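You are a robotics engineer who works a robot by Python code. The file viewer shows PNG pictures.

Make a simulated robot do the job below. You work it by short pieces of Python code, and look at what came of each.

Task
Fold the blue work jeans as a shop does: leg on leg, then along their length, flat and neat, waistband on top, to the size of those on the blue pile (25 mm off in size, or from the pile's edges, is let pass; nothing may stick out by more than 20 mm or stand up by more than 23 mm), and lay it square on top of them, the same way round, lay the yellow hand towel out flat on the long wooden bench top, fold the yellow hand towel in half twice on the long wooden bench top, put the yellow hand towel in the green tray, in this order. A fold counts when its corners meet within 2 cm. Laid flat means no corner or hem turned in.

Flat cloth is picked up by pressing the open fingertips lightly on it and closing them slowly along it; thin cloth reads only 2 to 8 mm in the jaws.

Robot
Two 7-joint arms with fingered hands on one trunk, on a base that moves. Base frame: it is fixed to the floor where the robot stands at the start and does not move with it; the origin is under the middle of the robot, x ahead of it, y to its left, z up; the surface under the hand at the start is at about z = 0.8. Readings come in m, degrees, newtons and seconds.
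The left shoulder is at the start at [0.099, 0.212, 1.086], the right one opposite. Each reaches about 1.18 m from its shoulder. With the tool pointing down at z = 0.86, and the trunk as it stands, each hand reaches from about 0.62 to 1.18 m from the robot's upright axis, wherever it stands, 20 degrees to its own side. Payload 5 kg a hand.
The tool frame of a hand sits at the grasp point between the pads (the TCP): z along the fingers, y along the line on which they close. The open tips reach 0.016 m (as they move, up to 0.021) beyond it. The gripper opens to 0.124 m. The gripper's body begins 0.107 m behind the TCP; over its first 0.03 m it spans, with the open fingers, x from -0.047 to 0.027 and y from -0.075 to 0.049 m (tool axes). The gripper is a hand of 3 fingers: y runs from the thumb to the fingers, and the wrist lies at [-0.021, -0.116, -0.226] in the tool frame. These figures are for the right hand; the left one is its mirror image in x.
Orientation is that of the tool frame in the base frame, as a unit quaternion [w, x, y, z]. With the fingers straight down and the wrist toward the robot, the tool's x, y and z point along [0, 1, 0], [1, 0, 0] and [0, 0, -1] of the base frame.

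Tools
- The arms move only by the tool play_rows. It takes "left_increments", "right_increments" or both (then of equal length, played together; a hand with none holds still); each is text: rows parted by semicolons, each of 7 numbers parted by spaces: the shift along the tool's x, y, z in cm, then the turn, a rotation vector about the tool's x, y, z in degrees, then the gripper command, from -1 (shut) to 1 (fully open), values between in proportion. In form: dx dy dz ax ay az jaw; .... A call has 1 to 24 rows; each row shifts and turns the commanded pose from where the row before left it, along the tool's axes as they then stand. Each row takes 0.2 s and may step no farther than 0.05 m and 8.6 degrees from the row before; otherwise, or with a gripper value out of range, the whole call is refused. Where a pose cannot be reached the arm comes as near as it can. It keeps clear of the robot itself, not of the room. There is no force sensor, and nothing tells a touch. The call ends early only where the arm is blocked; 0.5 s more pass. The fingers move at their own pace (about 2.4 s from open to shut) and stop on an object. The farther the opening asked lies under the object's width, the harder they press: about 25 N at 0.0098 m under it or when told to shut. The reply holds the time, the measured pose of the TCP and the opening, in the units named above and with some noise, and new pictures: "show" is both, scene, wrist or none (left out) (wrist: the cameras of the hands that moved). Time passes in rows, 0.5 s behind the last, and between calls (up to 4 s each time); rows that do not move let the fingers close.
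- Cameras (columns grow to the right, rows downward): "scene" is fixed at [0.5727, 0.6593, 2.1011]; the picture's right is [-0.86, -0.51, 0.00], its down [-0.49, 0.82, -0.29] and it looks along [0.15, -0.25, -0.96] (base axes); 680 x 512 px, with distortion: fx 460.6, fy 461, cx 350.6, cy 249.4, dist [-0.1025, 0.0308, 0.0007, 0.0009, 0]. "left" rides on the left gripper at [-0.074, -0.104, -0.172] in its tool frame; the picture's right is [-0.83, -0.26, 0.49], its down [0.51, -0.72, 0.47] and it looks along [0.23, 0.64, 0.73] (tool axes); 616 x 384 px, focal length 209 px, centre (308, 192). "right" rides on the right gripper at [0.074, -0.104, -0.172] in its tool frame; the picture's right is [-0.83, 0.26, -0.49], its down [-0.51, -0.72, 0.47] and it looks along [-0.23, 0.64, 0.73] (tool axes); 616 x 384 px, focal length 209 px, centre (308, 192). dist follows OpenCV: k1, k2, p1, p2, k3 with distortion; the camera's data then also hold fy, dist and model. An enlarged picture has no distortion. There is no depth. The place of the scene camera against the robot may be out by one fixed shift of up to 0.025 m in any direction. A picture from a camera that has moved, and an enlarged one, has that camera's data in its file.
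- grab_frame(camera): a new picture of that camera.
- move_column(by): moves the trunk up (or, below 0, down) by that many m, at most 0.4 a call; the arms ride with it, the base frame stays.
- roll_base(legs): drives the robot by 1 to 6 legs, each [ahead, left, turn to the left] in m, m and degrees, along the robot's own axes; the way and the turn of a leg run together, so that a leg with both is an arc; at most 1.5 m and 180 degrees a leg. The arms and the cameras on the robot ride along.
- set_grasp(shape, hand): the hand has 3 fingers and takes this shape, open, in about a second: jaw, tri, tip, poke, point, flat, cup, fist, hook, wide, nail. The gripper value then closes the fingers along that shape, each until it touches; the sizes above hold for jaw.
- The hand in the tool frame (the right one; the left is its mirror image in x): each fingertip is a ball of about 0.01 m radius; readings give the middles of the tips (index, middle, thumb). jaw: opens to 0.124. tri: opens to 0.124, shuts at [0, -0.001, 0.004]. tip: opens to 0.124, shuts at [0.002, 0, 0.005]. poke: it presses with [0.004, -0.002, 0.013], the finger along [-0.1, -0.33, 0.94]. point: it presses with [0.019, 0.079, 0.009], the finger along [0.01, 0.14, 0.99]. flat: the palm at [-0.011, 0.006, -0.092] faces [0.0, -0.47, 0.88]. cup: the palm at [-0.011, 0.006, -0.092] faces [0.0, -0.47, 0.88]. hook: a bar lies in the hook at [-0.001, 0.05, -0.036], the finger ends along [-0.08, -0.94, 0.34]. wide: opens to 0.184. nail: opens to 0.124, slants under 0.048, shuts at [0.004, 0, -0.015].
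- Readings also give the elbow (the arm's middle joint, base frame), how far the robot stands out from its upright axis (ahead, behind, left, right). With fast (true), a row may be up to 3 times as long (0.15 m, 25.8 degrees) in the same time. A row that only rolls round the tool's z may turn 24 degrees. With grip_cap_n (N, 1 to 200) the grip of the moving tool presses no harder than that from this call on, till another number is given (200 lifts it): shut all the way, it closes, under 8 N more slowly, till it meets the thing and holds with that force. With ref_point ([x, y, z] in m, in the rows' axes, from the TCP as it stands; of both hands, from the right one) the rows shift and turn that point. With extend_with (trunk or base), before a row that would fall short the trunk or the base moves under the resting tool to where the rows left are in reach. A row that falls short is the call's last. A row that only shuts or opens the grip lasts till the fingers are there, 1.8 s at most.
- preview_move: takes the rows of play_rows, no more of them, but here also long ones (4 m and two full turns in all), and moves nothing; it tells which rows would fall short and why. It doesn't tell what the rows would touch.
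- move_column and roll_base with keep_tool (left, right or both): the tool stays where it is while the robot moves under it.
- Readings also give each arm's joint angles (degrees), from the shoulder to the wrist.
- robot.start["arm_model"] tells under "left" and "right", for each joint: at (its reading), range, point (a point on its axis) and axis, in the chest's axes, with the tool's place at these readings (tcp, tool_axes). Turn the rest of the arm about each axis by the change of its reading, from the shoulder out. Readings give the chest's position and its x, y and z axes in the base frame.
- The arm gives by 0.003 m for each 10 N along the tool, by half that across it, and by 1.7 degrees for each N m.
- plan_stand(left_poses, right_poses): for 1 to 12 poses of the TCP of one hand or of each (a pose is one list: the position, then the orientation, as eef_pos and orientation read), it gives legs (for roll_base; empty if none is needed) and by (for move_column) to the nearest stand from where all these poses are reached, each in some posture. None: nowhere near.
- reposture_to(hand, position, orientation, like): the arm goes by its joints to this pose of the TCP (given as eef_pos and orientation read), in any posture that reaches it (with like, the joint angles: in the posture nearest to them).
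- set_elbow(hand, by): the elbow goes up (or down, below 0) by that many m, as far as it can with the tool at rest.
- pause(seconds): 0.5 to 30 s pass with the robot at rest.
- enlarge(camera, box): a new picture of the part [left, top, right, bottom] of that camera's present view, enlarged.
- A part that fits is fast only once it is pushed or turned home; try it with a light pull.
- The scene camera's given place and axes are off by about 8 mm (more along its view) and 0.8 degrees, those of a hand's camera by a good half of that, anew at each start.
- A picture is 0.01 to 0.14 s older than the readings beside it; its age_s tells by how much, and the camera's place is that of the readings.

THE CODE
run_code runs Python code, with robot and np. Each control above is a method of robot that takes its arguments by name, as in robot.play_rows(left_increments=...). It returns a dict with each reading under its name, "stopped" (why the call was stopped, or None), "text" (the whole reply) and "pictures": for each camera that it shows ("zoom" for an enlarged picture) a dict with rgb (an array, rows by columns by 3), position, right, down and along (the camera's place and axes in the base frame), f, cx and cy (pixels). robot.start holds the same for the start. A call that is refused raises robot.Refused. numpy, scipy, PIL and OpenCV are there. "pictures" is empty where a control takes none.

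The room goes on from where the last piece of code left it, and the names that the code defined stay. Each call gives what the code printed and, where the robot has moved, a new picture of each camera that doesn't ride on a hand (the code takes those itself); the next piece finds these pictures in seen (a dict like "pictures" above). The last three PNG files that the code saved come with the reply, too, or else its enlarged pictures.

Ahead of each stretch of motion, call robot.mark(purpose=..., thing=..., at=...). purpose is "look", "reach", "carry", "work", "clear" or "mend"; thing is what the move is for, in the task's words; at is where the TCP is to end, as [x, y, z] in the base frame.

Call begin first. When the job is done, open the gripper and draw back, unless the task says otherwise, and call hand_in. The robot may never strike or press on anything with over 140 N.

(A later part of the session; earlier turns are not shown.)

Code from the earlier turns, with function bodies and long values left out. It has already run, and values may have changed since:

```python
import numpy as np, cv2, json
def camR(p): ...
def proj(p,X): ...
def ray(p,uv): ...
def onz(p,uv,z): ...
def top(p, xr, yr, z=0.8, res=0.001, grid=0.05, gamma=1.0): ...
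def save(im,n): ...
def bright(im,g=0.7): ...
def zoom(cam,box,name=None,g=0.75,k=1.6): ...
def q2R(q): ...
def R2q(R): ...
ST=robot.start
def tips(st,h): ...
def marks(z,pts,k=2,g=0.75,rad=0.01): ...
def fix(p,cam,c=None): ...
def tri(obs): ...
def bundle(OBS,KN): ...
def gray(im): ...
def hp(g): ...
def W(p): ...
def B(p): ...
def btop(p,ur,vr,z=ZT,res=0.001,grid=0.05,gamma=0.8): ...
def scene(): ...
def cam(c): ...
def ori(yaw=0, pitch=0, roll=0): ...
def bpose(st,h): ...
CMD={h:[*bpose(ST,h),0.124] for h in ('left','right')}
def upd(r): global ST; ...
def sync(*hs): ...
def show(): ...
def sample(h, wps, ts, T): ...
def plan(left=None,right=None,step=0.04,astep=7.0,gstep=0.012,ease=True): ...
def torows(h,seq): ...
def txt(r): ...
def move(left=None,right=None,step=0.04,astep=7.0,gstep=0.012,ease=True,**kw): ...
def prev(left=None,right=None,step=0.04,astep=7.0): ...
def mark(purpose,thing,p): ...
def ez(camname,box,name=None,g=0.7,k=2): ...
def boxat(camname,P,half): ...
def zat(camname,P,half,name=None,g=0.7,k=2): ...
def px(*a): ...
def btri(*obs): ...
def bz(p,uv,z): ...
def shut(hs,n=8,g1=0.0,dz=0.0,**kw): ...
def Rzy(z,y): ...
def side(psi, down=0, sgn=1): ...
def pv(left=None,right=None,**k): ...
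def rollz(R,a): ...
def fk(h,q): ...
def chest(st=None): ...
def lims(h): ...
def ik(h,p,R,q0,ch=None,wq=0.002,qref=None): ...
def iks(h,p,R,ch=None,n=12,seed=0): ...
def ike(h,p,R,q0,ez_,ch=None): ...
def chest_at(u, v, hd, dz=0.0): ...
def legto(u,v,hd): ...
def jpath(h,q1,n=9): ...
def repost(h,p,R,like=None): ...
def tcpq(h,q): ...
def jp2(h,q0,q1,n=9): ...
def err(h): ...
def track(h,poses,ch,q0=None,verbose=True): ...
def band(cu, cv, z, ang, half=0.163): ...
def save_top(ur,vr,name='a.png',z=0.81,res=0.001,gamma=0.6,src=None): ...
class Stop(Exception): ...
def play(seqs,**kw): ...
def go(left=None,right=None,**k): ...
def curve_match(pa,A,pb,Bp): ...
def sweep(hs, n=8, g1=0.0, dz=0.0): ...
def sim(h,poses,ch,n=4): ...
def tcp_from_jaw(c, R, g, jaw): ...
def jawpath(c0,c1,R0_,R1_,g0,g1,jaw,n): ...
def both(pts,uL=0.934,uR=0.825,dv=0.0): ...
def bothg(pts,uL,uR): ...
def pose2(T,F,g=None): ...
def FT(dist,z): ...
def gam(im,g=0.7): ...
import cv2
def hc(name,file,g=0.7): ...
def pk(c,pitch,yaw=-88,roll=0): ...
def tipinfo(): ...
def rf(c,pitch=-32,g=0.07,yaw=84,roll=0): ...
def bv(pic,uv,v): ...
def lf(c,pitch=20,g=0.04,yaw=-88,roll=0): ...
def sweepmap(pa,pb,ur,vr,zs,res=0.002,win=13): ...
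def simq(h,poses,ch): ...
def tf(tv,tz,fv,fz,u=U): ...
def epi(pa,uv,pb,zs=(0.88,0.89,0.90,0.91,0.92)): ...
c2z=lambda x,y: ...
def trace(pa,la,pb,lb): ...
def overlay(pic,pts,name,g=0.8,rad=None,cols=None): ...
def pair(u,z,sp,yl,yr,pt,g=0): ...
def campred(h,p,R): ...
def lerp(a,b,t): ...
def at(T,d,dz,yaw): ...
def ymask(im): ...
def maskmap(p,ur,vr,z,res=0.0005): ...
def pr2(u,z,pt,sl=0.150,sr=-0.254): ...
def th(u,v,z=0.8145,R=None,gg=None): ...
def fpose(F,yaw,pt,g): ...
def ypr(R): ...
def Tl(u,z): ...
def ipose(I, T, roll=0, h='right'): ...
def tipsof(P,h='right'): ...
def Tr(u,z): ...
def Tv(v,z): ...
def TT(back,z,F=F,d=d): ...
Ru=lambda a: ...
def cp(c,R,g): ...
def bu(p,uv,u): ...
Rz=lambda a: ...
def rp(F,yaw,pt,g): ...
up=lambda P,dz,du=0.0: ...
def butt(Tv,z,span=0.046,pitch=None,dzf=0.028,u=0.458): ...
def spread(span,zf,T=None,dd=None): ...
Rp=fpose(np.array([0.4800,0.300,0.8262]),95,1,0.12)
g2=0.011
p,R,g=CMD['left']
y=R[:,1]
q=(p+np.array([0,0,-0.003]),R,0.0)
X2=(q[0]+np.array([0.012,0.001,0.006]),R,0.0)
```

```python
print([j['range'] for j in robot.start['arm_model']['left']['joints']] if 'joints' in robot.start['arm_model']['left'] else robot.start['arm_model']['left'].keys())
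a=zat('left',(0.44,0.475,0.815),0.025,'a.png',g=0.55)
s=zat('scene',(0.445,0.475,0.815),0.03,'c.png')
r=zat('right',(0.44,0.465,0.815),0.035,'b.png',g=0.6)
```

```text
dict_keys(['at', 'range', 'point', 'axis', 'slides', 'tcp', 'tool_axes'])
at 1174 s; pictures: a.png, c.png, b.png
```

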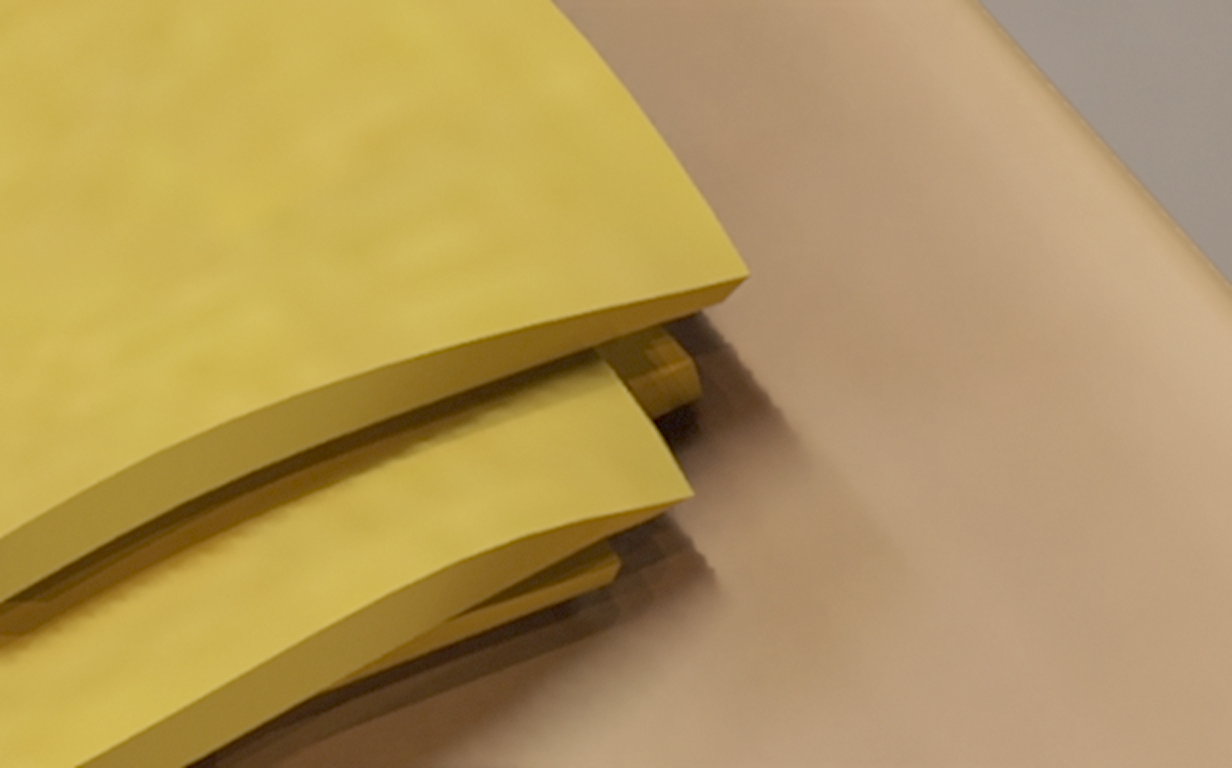

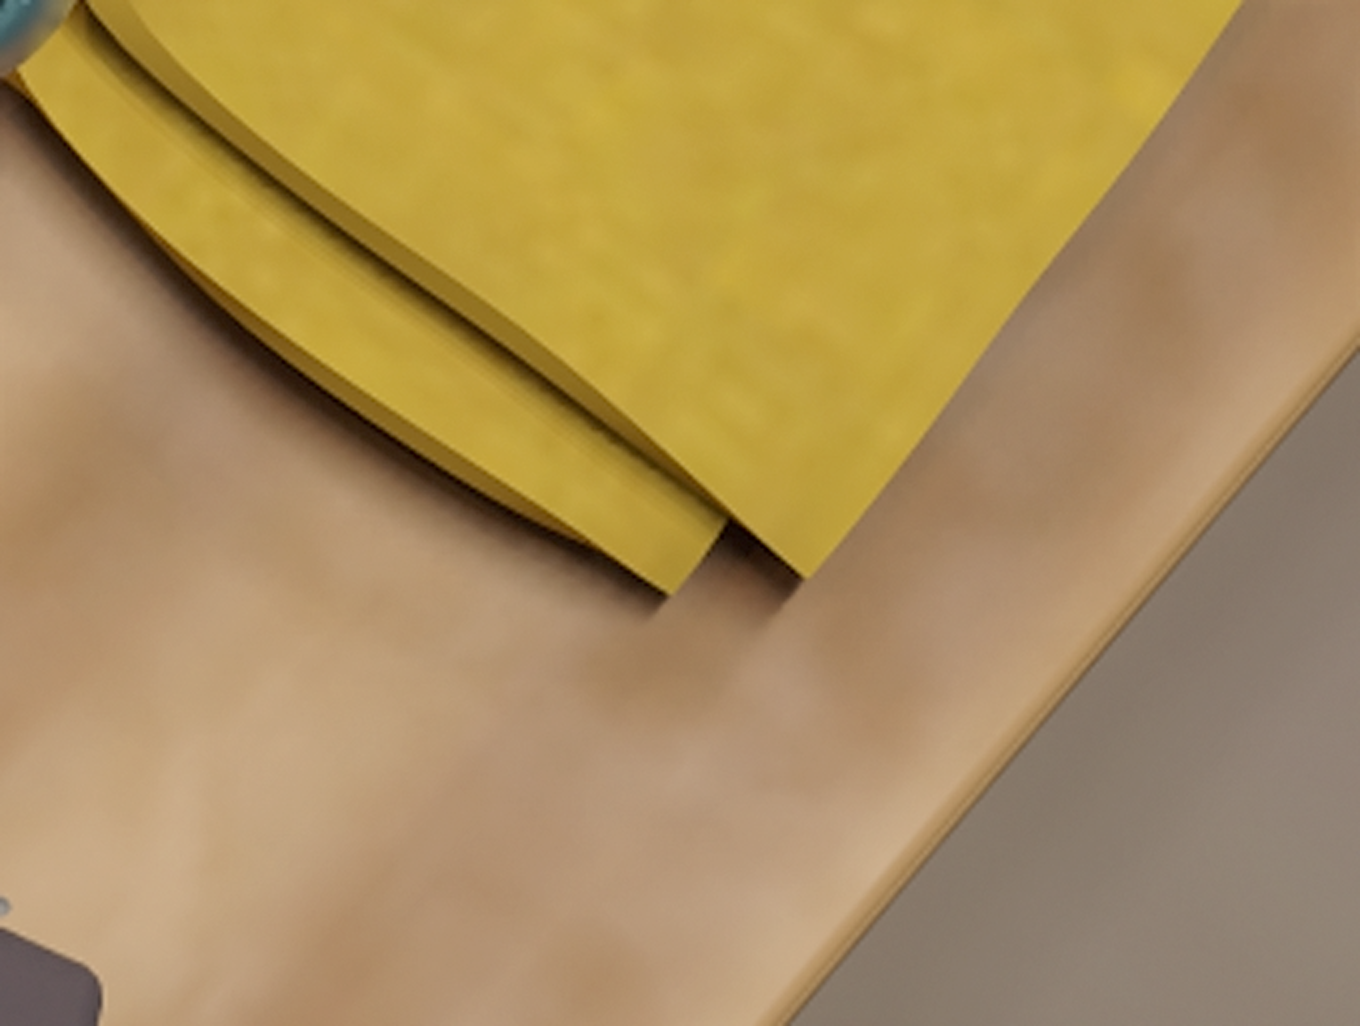

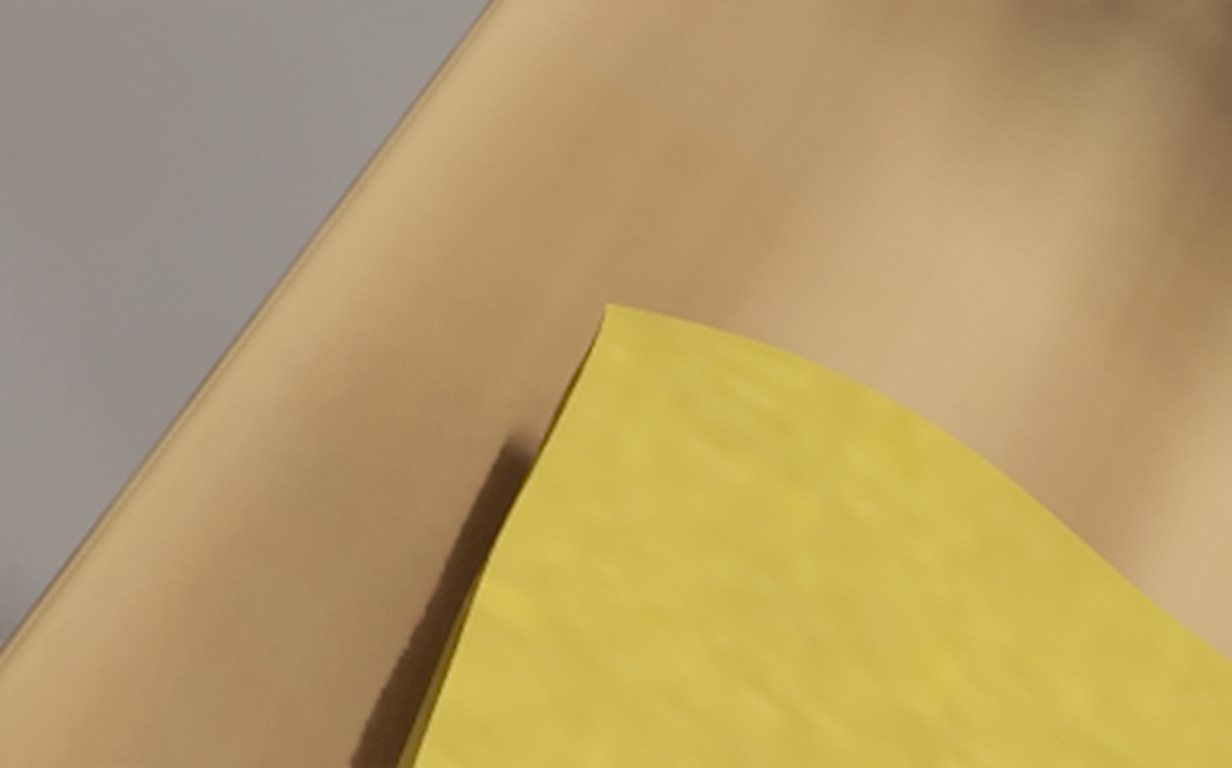

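```python
print(robot.start['arm_model']['left']['range'])
print('L4',btri((a,(749,275)),(r,(607,303))), bz(s,(807,580),0.823).round(4))
print('L3',btri((a,(693,496)),(s,(671,597))),bz(a,(693,496),0.816).round(4),bz(s,(671,597),0.816).round(4))
print('L1',bz(a,(697,400),0.801).round(4),'L2',bz(a,(612,585),0.8055).round(4),'L4',bz(a,(749,275),0.823).round(4))
for du,dpt,dr in [(0.008,0,0),(0.008,6,0),(0.008,0,6),(0.008,0,-6)]:
    yw_,pt_=ypr(CMD['left'][1])[:2]
    print(du,dpt,dr); simq('left',[(CMD['left'][0]+[du,0,0],ori(yw_,pt_+dpt,dr))],chest())
```

```text
[[-66.0, 170.0], [-23.0, 147.0], [-147.0, 147.0], [2.0, 144.0], [-164.0, 164.0], [-115.0, 115.0], [-172.0, 172.0]]
L4 (array([0.4322, 0.4721, 0.8173]), [array([-29.,  12.]), array([-13., -15.])]) [0.4341 0.4733 0.823 ]
L3 (array([0.4414, 0.4819, 0.813 ]), [array([-29.,   2.]), array([ 7., 15.])]) [0.4403 0.4843 0.816 ] [0.4429 0.4819 0.816 ]
L1 [0.4347 0.4693 0.801 ] L2 [0.446  0.4822 0.8055] L4 [0.4315 0.4757 0.823 ]
0.008 0 0
0.008 6 0
0.008 0 6
0.008 0 -6
at 1174 s; pictures: none, as the robot has not moved
```

```python
p,R,g=CMD['left']
X2=(p+np.array([0.009,0.003,0.001]),R,0.0)
mark('work','yellow hand towel',X2[0])
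go(left=[X2],step=0.005)
print([B(t).round(4) for t in tips(ST,'left')],ST['left_opening'])
a=zat('left',(0.51,0.475,0.82),0.08,'a.png',g=0.55)
y=R[:,1]; g2=0.055
X3=(X2[0]-y*g2/2+np.array([0,0,0.004]),R,g2); X4=up(X3,0.03)
mark('clear','yellow hand towel',X4[0])
go(left=[X3,X4],step=0.008,gstep=0.012)
b=zat('left',(0.51,0.475,0.82),0.08,'b.png',g=0.55)
s=zat('scene',(0.50,0.44,0.815),0.11,'c.png')
```

```text
[array([0.5514, 0.4627, 0.8405]), array([0.5738, 0.4688, 0.8412]), array([0.5553, 0.4773, 0.8409])] 0.0001
at 1178 s; pictures: scene, a.png, b.png, c.png
```

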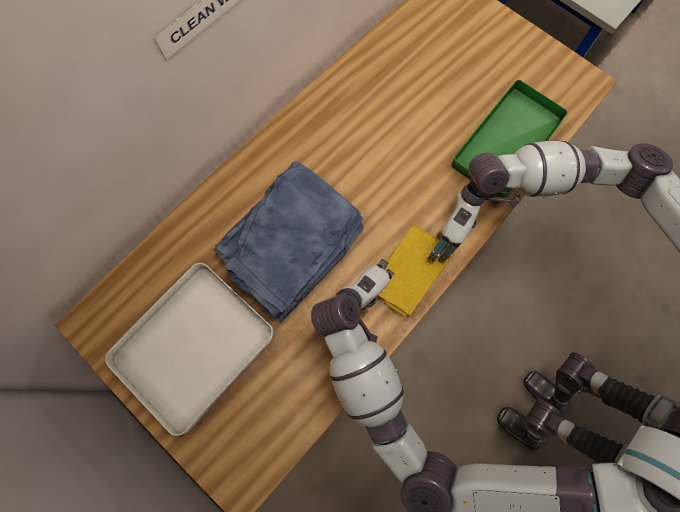

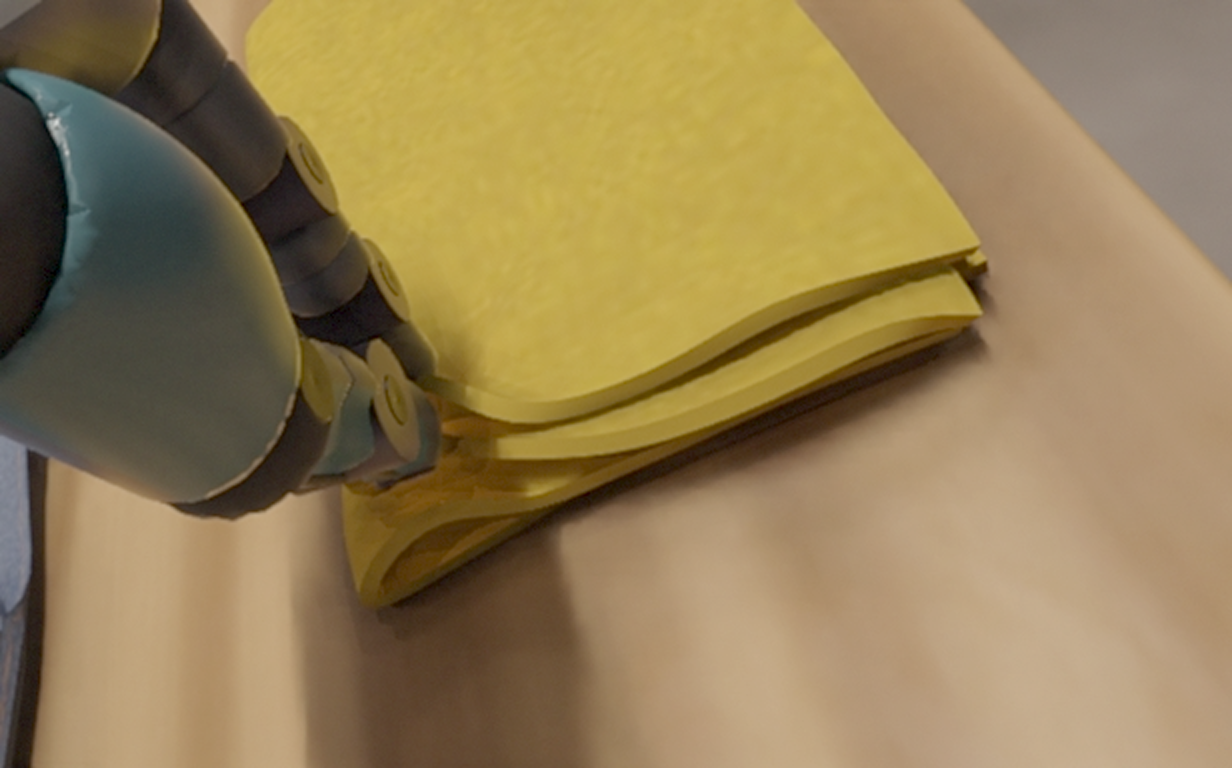

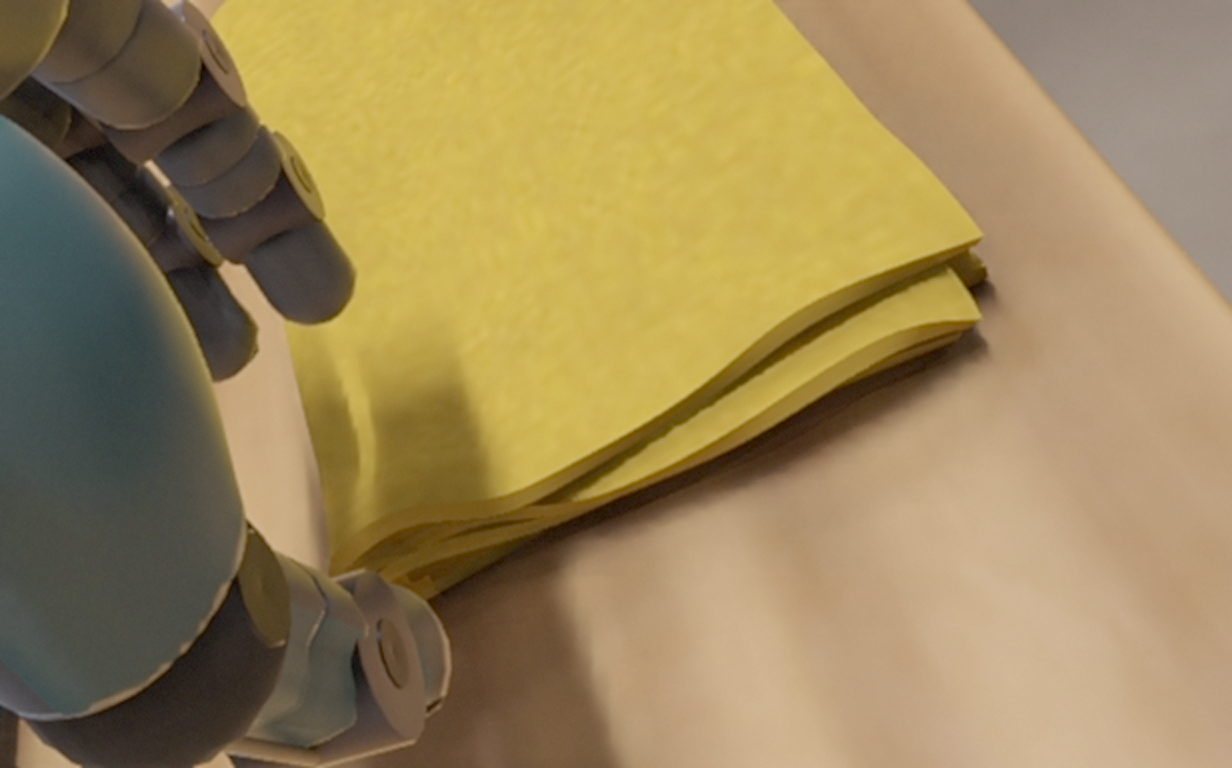

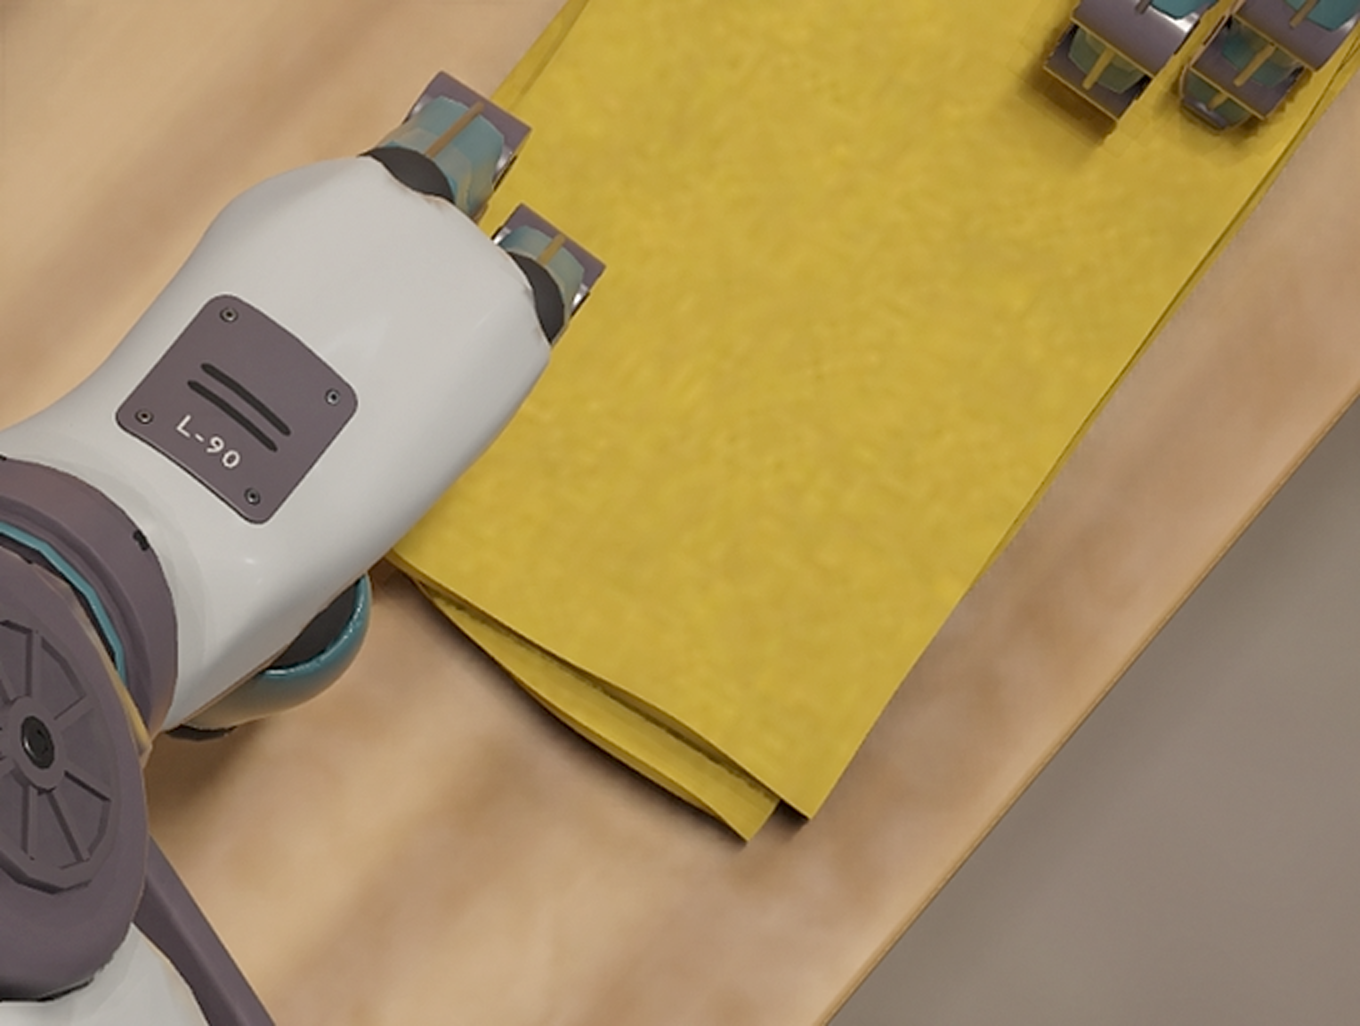

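```python
Lh=(np.array([0.50,0.575,0.90]),ori(-84,10),0.06)
Rh=(np.array([0.535,0.205,0.90]),ori(94,10),0.06)
mark('clear','yellow hand towel',Lh[0])
go(left=[up(CMD['left'],0.012),Lh],right=[up(CMD['right'],0.025),Rh],step=0.015,gstep=0.015)
upd(robot.pause(seconds=1.5))
a=zat('left',(0.44,0.475,0.815),0.025,'a.png',g=0.55)
b=zat('left',(0.565,0.49,0.82),0.03,'b.png',g=0.55)
s=zat('scene',(0.52,0.37,0.815),0.15,'c.png')
show()
```

```text
left p [0.5001 0.5756 0.9012] err [0.1 0.6 1.2] ang 0.2 open 0.059 q [80.2, 49.8, -34.9, 86.4, 103.9, -85.0, -60.3] elb [0.09 0.84 0.98]
right p [0.5357 0.2068 0.8988] err [ 0.7  1.8 -1.2] ang 0.2 open 0.0604 q [98.1, 37.4, -62.3, 83.3, 108.5, -72.1, -56.7] elb [ 0.21 -0.2   1.03]
base [-0.2475  0.2734] 0.6000000000000014 trunk [-0.371, 0.193] t 1182.0 stopped None
at 1182 s; pictures: scene, a.png, b.png, c.png
```

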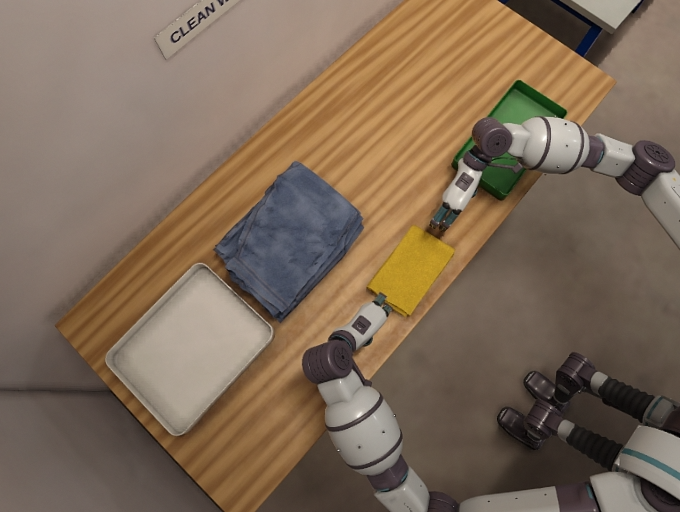

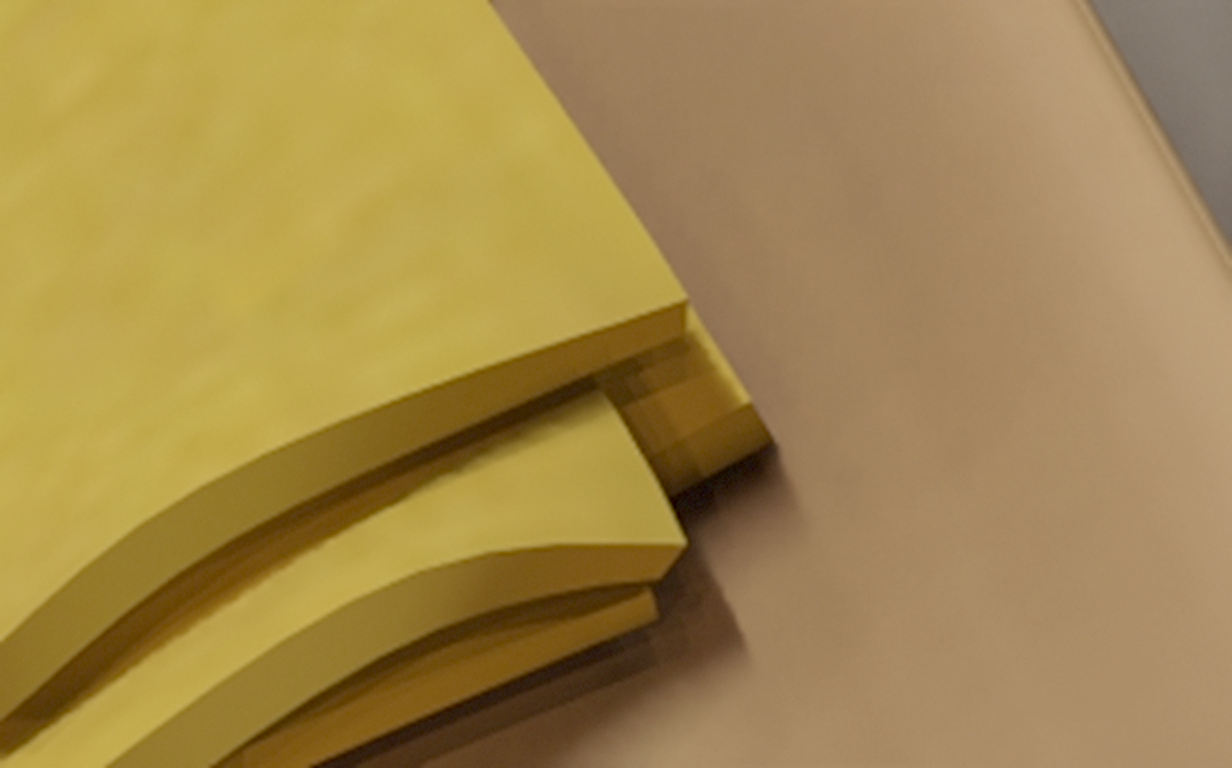

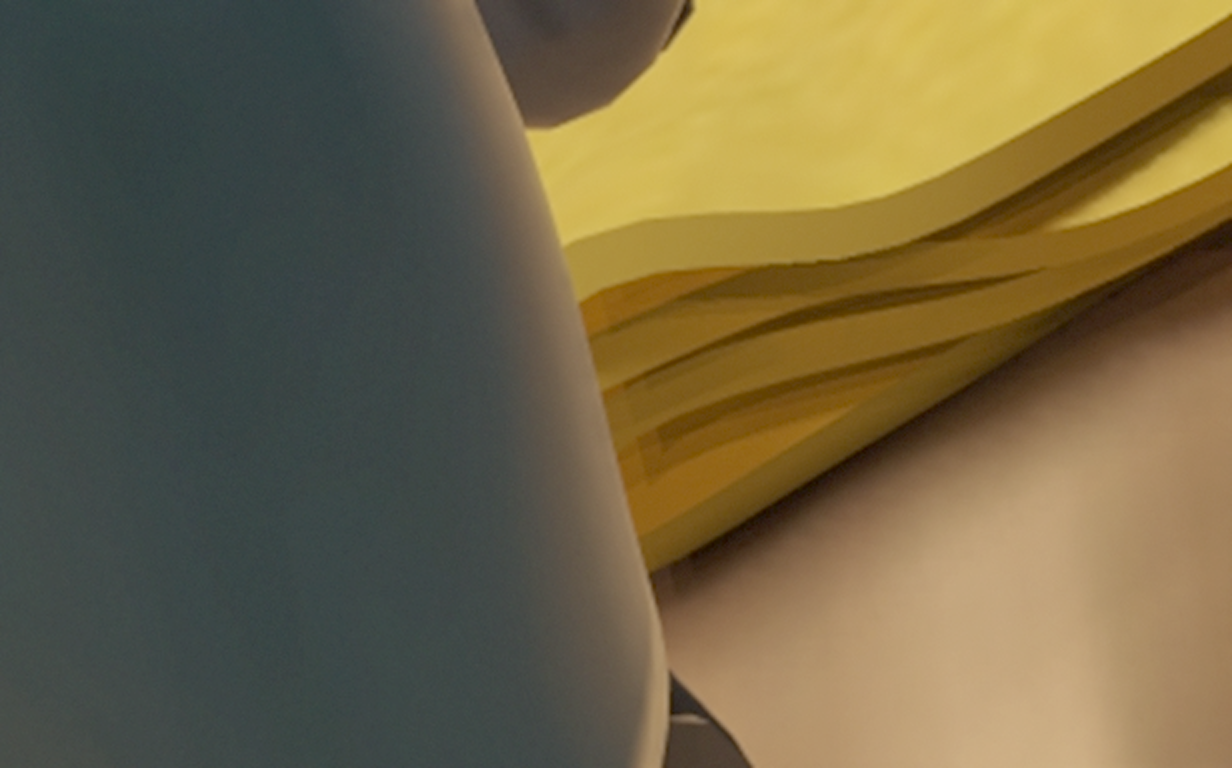

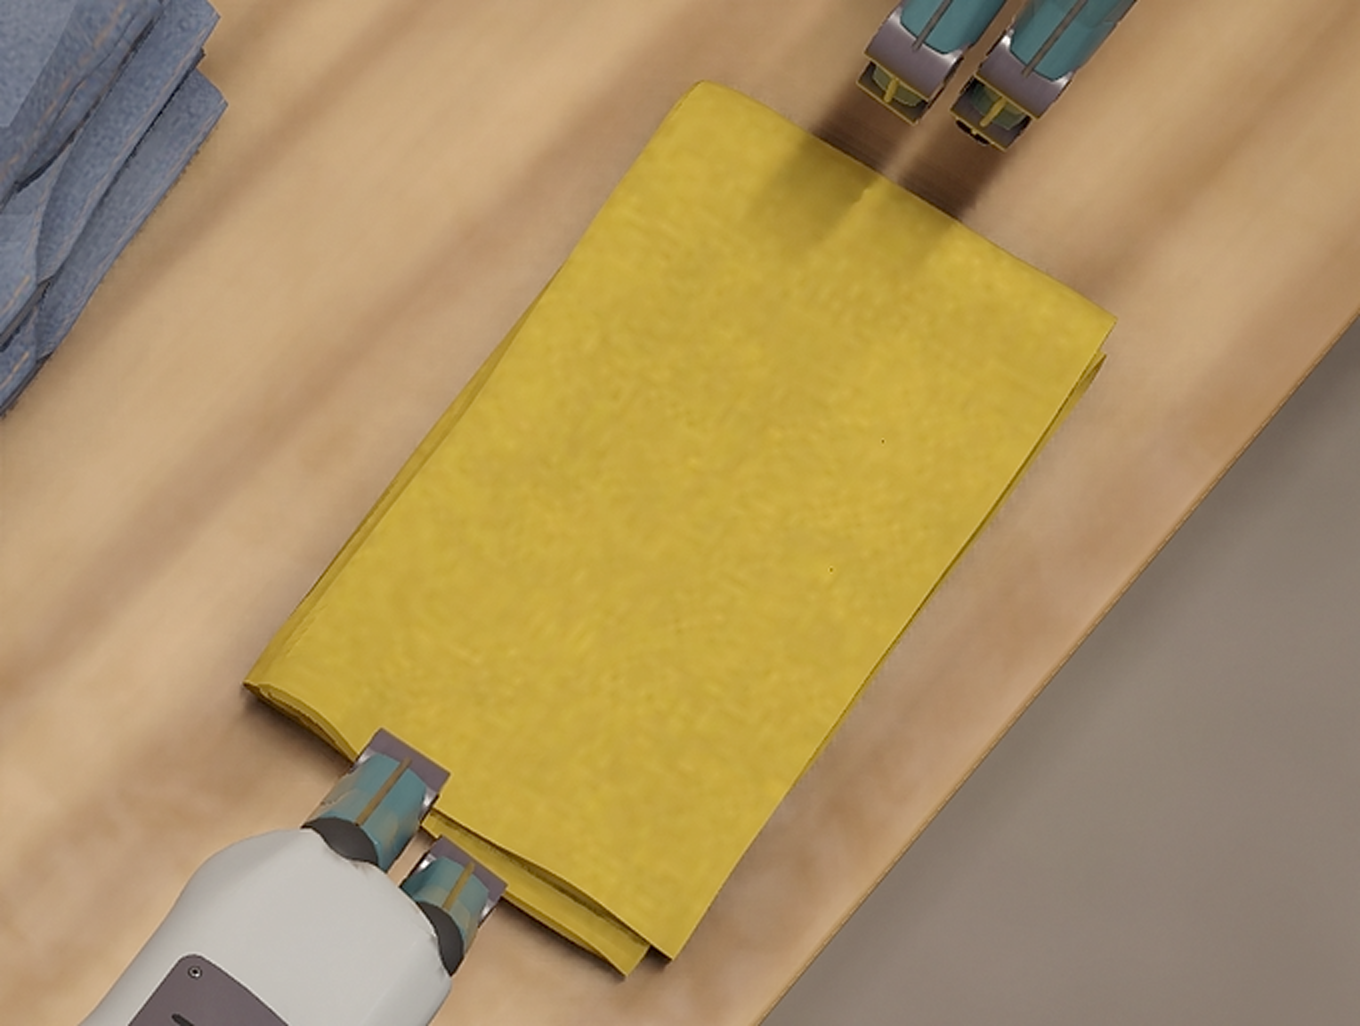

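```python
r=zat('right',(0.44,0.465,0.815),0.035,'b.png',g=0.6)
s1=zat('scene',(0.445,0.478,0.815),0.025,'c.png')
print('L1',bz(a,(775,441),0.801).round(4),'L2',bz(a,(656,620),0.8055).round(4),'L3',[bz(a,(686,545),z).round(4) for z in (0.8145,0.817)],'L4',[bz(a,(688,299),z).round(4) for z in (0.819,0.822)])
print('far top',bz(s,(256,688),0.835).round(4),'bot',bz(s,(244,685),0.81).round(4))
print('fold',bz(s,(1117,318),0.8135).round(4),bz(s,(905,187),0.8135).round(4),bz(s,(705,81),0.8135).round(4))
s2=zat('scene',(0.56,-0.17,0.83),0.24,'a.png')
```

```text
L1 [0.4345 0.4711 0.801 ] L2 [0.4456 0.4848 0.8055] L3 [array([0.4409, 0.4882, 0.8145]), array([0.4406, 0.4905, 0.817 ])] L4 [array([0.4343, 0.4733, 0.819 ]), array([0.434 , 0.4763, 0.822 ])]
far top [0.578  0.4961 0.835 ] bot [0.584 0.493 0.81 ]
fold [0.4622 0.234  0.8135] [0.5357 0.2441 0.8135] [0.6026 0.2582 0.8135]
at 1182 s; pictures: b.png, c.png, a.png
```

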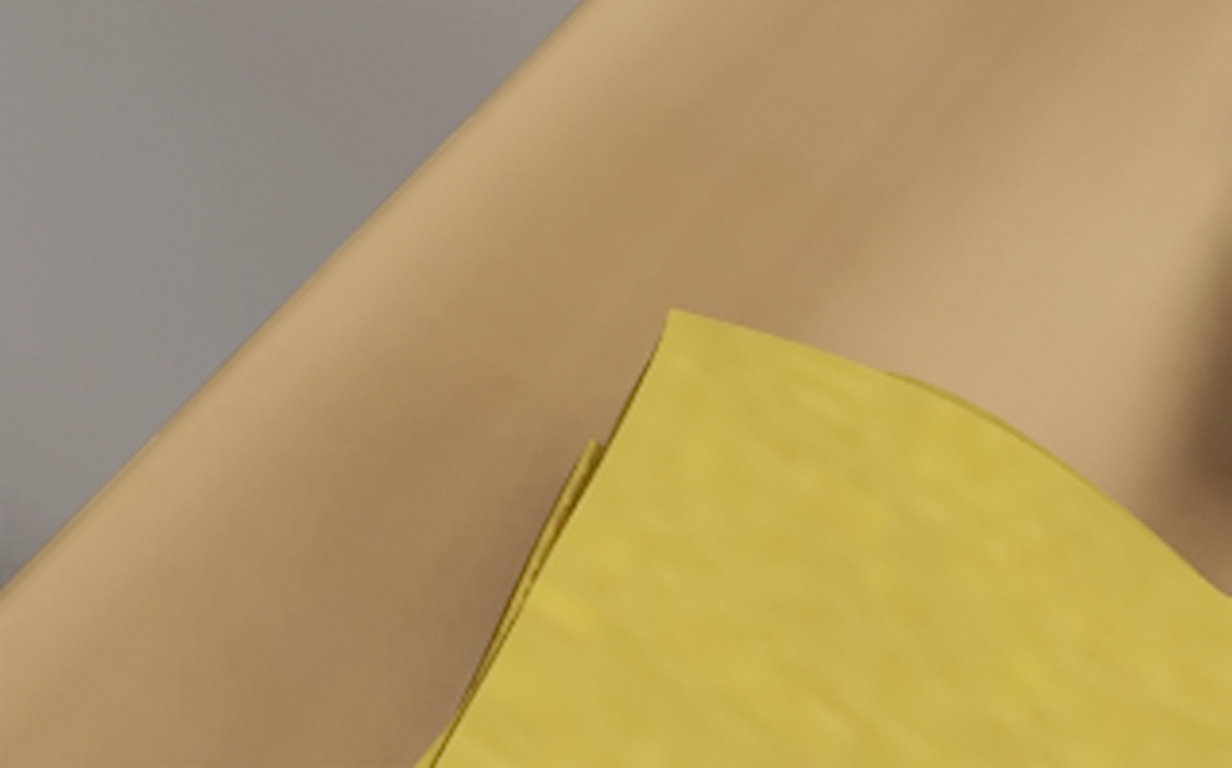

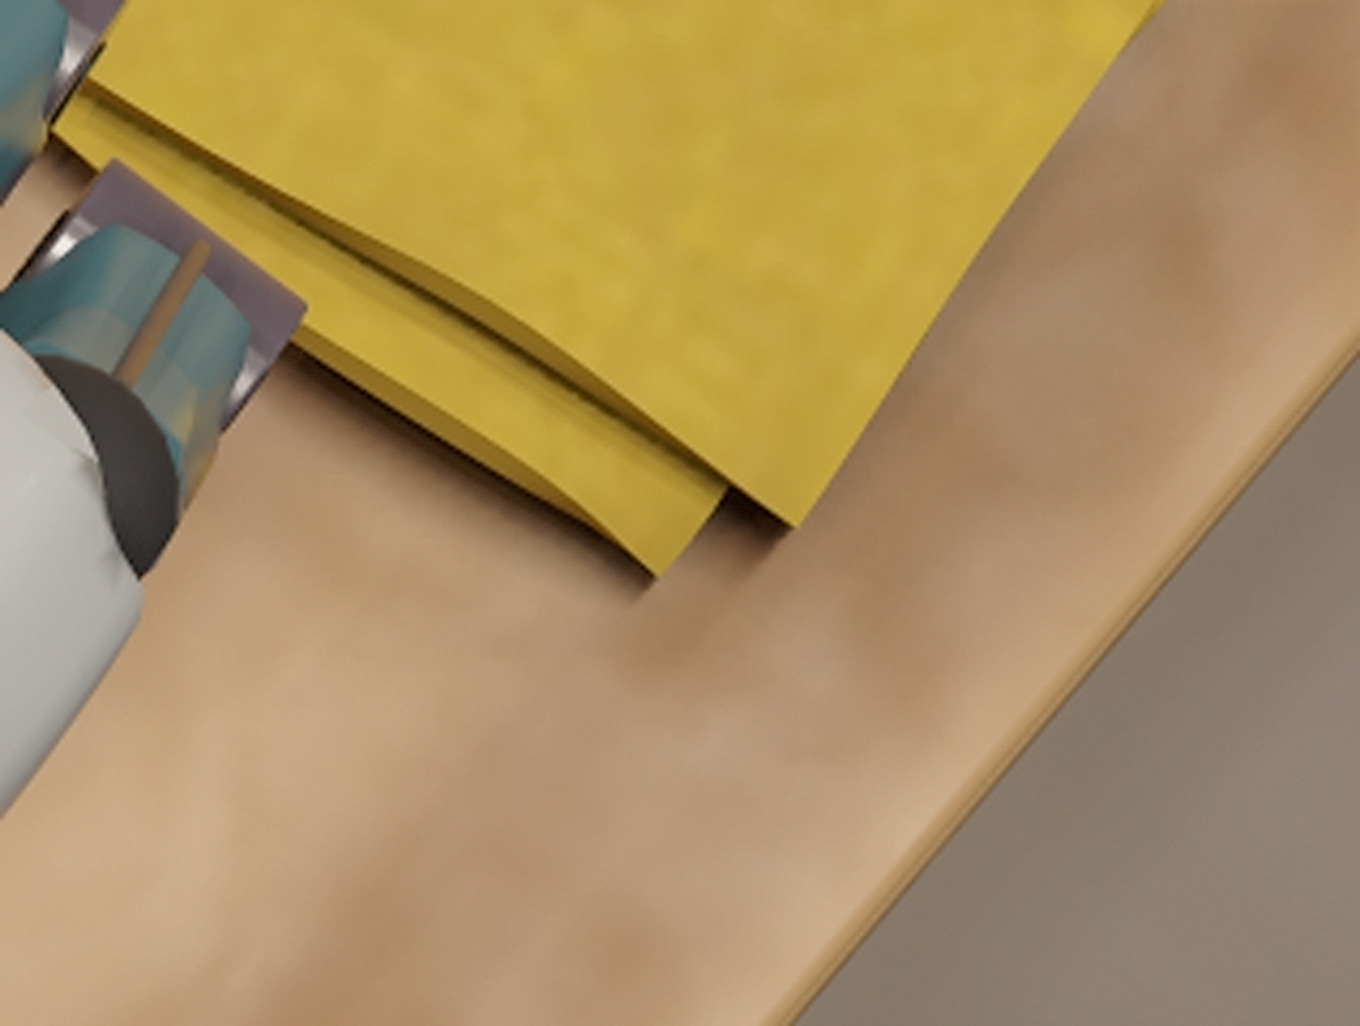

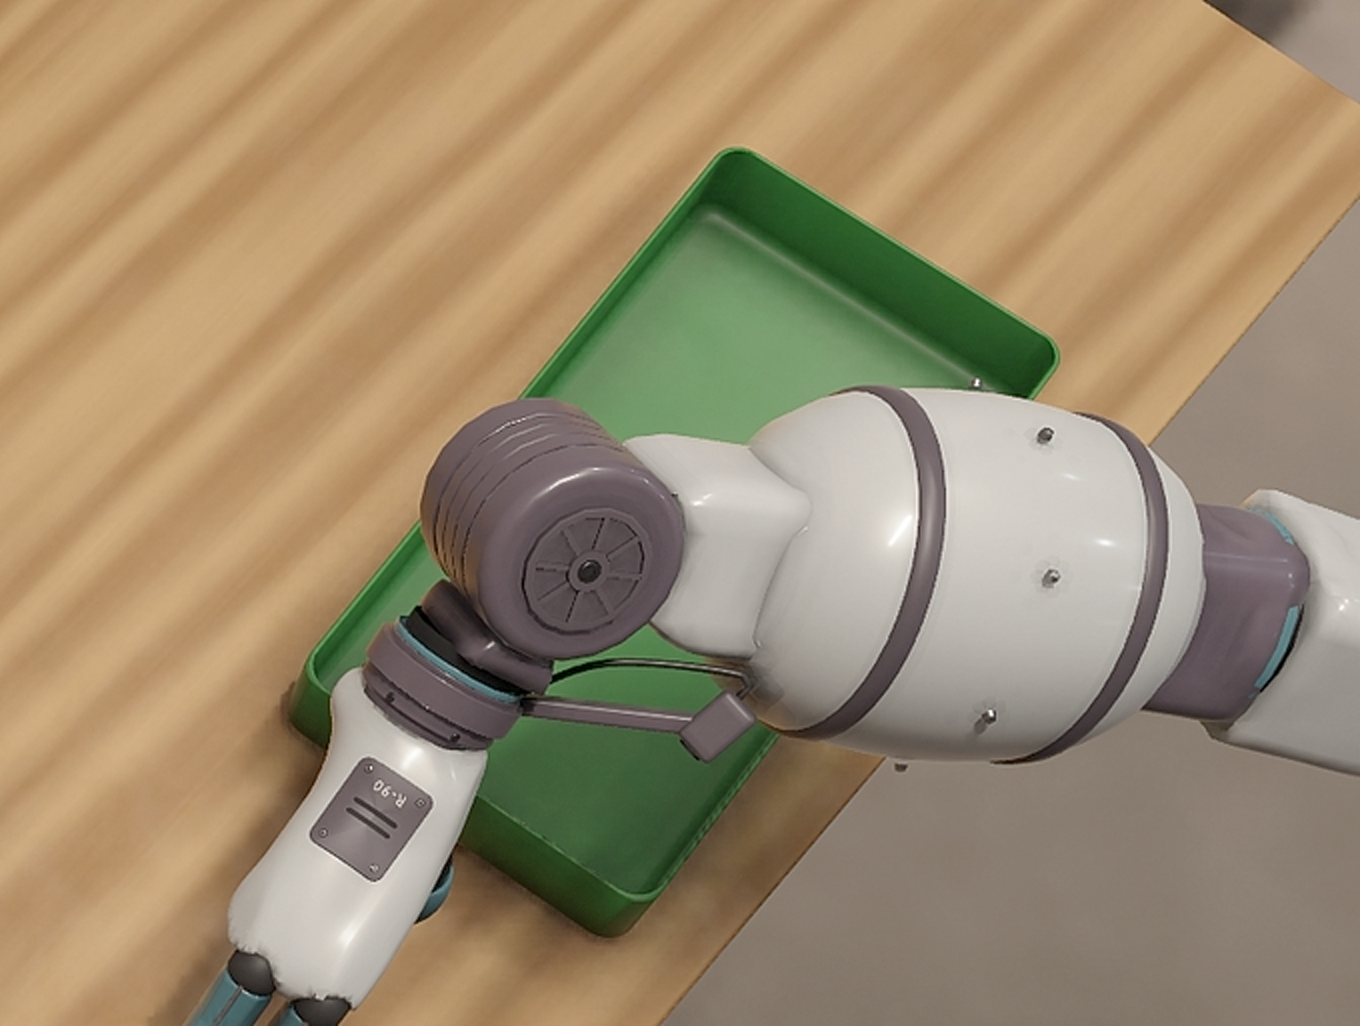

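```python
print('L4',btri((a,(688,299)),(r,(671,309))),'L1',btri((a,(751,403)),(r,(592,439))))
print('scene L3',bz(s1,(656,578),0.8145).round(4),'L4',bz(s1,(795,528),0.819).round(4))
# mid-thickness corner points from the left camera
for n,uv,z in [('L1',(763,422),0.80325),('L2',(653,604),0.8078),('L3',(673,563),0.812),('L4',(686,317),0.8168)]: print(n,bz(a,uv,z).round(4))
for uv in [(738,135),(1068,355),(640,905),(298,672)]: print('rim',bz(s2,uv,0.855).round(4))
print('base corner',bz(s2,(612,945),0.801).round(4),bz(s2,(283,722),0.801).round(4))
```

```text
L4 (array([0.4364, 0.4744, 0.82  ]), [array([-31.,  17.]), array([-20., -13.])]) L1 (array([0.4367, 0.4713, 0.8055]), [array([-29.,  16.]), array([-20., -13.])])
scene L3 [0.4455 0.4851 0.8145] L4 [0.4385 0.4733 0.819 ]
L1 [0.4345 0.4711 0.8032]
L2 [0.4451 0.4855 0.8078]
L3 [0.4424 0.4868 0.812 ]
L4 [0.4351 0.4725 0.8168]
rim [ 0.6643 -0.361   0.855 ]
rim [ 0.4681 -0.3648  0.855 ]
rim [0.4515 0.0159 0.855 ]
rim [0.6435 0.0269 0.855 ]
base corner [0.4499 0.0104 0.801 ] [0.6412 0.0226 0.801 ]
at 1182 s; pictures: none, as the robot has not moved
```

```python
path=[((0.525,0.27,0.83),ori(97,20)),((0.535,0.20,0.885),ori(95,20)),((0.55,0.0,0.89),ori(93,20)),((0.56,-0.15,0.885),ori(93,20)),((0.565,-0.25,0.835),ori(93,20)),((0.565,-0.27,0.835),ori(93,10))]
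path=[(np.array(p),R) for p,R in path]
for bu_,bv_,hd in [(-0.2475,0.2734,0.6),(-0.2475,0.15,0.6),(-0.22,0.10,0.6),(-0.20,0.10,0.6),(-0.2475,0.2734,-15)]:
    print(bu_,bv_,hd); print(simq('right',path,chest_at(bu_,bv_,hd))[0])
```

```text
-0.2475 0.2734 0.6
   r [0.52 0.27 0.83] [ 86.  30. -53.  79. 107. -71. -64.] e 0.000 m 43 elb [ 0.2  -0.15  0.95] wr [0.57 0.09 1.  ]
   r [0.54 0.2  0.88] [ 88.  35. -49.  81. 110. -76. -63.] e 0.000 m 39 elb [ 0.19 -0.19  0.97] wr [0.57 0.02 1.06]
   r [0.55 0.   0.89] [ 89.  46. -46.  71. 118. -86. -76.] e 0.000 m 29 elb [ 0.15 -0.26  1.01] wr [ 0.58 -0.18  1.06]
   r [ 0.56 -0.15  0.88] [ 95.  49. -51.  51. 122. -97. -91.] e 0.000 m 17 elb [ 0.15 -0.28  1.05] wr [ 0.59 -0.33  1.06]
   r [ 0.56 -0.25  0.84] [ 104.   38.  -51.   14.  111. -110. -113.] e 0.004 m 4 elb [ 0.22 -0.21  1.08] wr [ 0.6  -0.43  1.01]
   r [ 0.56 -0.27  0.84] [ 103.   45.  -60.   29.  113. -103. -108.] e 0.000 m 12 elb [ 0.19 -0.25  1.08] wr [ 0.59 -0.42  1.04]

-0.2475 0.15 0.6
   r [0.52 0.27 0.83] [ 89.  20. -57.  76. 102. -66. -59.] e 0.000 m 43 elb [ 0.23 -0.2   0.95] wr [0.57 0.09 1.  ]
   r [0.54 0.2  0.88] [ 90.  26. -53.  80. 104. -70. -56.] e 0.000 m 44 elb [ 0.23 -0.24  0.96] wr [0.57 0.02 1.06]
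   r [0.55 0.   0.89] [ 88.  39. -46.  77. 112. -79. -67.] e 0.000 m 36 elb [ 0.17 -0.34  0.98] wr [ 0.58 -0.18  1.06]
   r [ 0.56 -0.15  0.88] [ 90.  46. -47.  66. 119. -88. -79.] e 0.000 m 27 elb [ 0.15 -0.38  1.01] wr [ 0.59 -0.33  1.06]
   r [ 0.56 -0.25  0.84] [ 91.  46. -49.  51. 120. -95. -93.] e 0.000 m 20 elb [ 0.16 -0.39  1.02] wr [ 0.6  -0.43  1.01]
   r [ 0.56 -0.27  0.84] [ 96.  49. -57.  55. 116. -91. -91.] e 0.000 m 23 elb [ 0.15 -0.4   1.05] wr [ 0.59 -0.42  1.04]

-0.22 0.1 0.6
   r [0.52 0.27 0.83] [ 89.  18. -60.  79.  99. -62. -54.] e 0.000 m 41 elb [ 0.27 -0.23  0.94] wr [0.57 0.09 1.  ]
   r [0.54 0.2  0.88] [ 129.   27. -117.   84.  164.  -37.  -84.] e 0.002 m 0 elb [ 0.3  -0.3   1.22] wr [0.57 0.02 1.06]
   r [0.55 0.   0.89] [ 131.   43. -119.   84.  164.  -49.  -91.] e 0.001 m 0 elb [ 0.24 -0.41  1.22] wr [ 0.58 -0.18  1.06]
   r [ 0.56 -0.15  0.88] [ 94.  51. -61.  76. 127. -77. -77.] e 0.000 m 37 elb [ 0.17 -0.46  1.04] wr [ 0.59 -0.33  1.06]
   r [ 0.56 -0.25  0.84] [ 87.  49. -49.  64. 121. -88. -86.] e 0.000 m 27 elb [ 0.15 -0.46  1.01] wr [ 0.6  -0.43  1.01]
   r [ 0.56 -0.27  0.84] [ 134.   50. -133.   67.  164.  -67. -106.] e 0.001 m 0 elb [ 0.19 -0.46  1.22] wr [ 0.59 -0.42  1.04]

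-0.2 0.1 0.6
   r [0.52 0.27 0.83] [ 88.  20. -60.  83.  98. -61. -52.] e 0.000 m 42 elb [ 0.28 -0.24  0.94] wr [0.57 0.09 1.  ]
   r [0.54 0.2  0.88] [ 130.   28. -118.   88.  164.  -35.  -83.] e 0.000 m 0 elb [ 0.32 -0.31  1.23] wr [0.57 0.02 1.06]
   r [0.55 0.   0.89] [ 132.   45. -120.   88.  164.  -47.  -91.] e 0.000 m 0 elb [ 0.25 -0.42  1.23] wr [ 0.58 -0.18  1.06]
   r [ 0.56 -0.15  0.88] [100.  55. -71.  80. 133. -72. -79.] e 0.001 m 30 elb [ 0.17 -0.48  1.08] wr [ 0.59 -0.33  1.06]
   r [ 0.56 -0.25  0.84] [ 85.  52. -49.  69. 123. -86. -85.] e 0.000 m 29 elb [ 0.15 -0.47  1.01] wr [ 0.6  -0.43  1.01]
   r [ 0.56 -0.27  0.84] [ 135.   52. -133.   72.  162.  -66. -105.] e 0.000 m 1 elb [ 0.2  -0.47  1.23] wr [ 0.59 -0.42  1.04]

-0.2475 0.2734 -15
   r [0.52 0.27 0.83] [ 94.  10. -62.  65. 108. -74. -70.] e 0.000 m 33 elb [ 0.18 -0.12  0.97] wr [0.57 0.09 1.  ]
   r [0.54 0.2  0.88] [ 96.  15. -59.  67. 110. -78. -68.] e 0.000 m 37 elb [ 0.17 -0.16  0.99] wr [0.57 0.02 1.06]
   r [0.55 0.   0.89] [ 99.  24. -56.  56. 116. -89. -80.] e 0.000 m 26 elb [ 0.14 -0.23  1.02] wr [ 0.58 -0.18  1.06]
   r [ 0.56 -0.15  0.88] [ 106.   22.  -58.   30.  116. -102.  -98.] e 0.000 m 12 elb [ 0.16 -0.22  1.07] wr [ 0.59 -0.33  1.06]
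   r [ 0.56 -0.25  0.84] [ 109.   19.  -56.    9.  109. -104. -115.] e 0.271 m 7 elb [ 0.18 -0.2   1.1 ] wr [ 0.56 -0.42  1.02]
   r [ 0.56 -0.27  0.84] [ 110.   18.  -56.    9.  100. -102. -116.] e 0.189 m 7 elb [ 0.19 -0.19  1.11] wr [ 0.57 -0.41  1.05]
at 1182 s; pictures: none, as the robot has not moved
```

```python
show()
```

```text
left p [0.5001 0.5756 0.9012] err [0.1 0.6 1.2] ang 0.2 open 0.059 q [80.2, 49.8, -34.9, 86.4, 103.9, -85.0, -60.3] elb [0.09 0.84 0.98]
right p [0.5357 0.2068 0.8988] err [ 0.7  1.8 -1.2] ang 0.2 open 0.0604 q [98.1, 37.4, -62.3, 83.3, 108.5, -72.1, -56.7] elb [ 0.21 -0.2   1.03]
base [-0.2475  0.2734] 0.6000000000000014 trunk [-0.371, 0.193] t 1182.0 stopped None
at 1182 s; pictures: none, as the robot has not moved
```

```python
S0=scene(); save(cv2.resize(gam(S0['rgb'],0.8),None,fx=2,fy=2,interpolation=cv2.INTER_CUBIC),'s0.png')
L0=hc('left','l0.png'); Rr0=hc('right','r0.png')
```

```text
at 1182 s; pictures: s0.png, l0.png, r0.png
```

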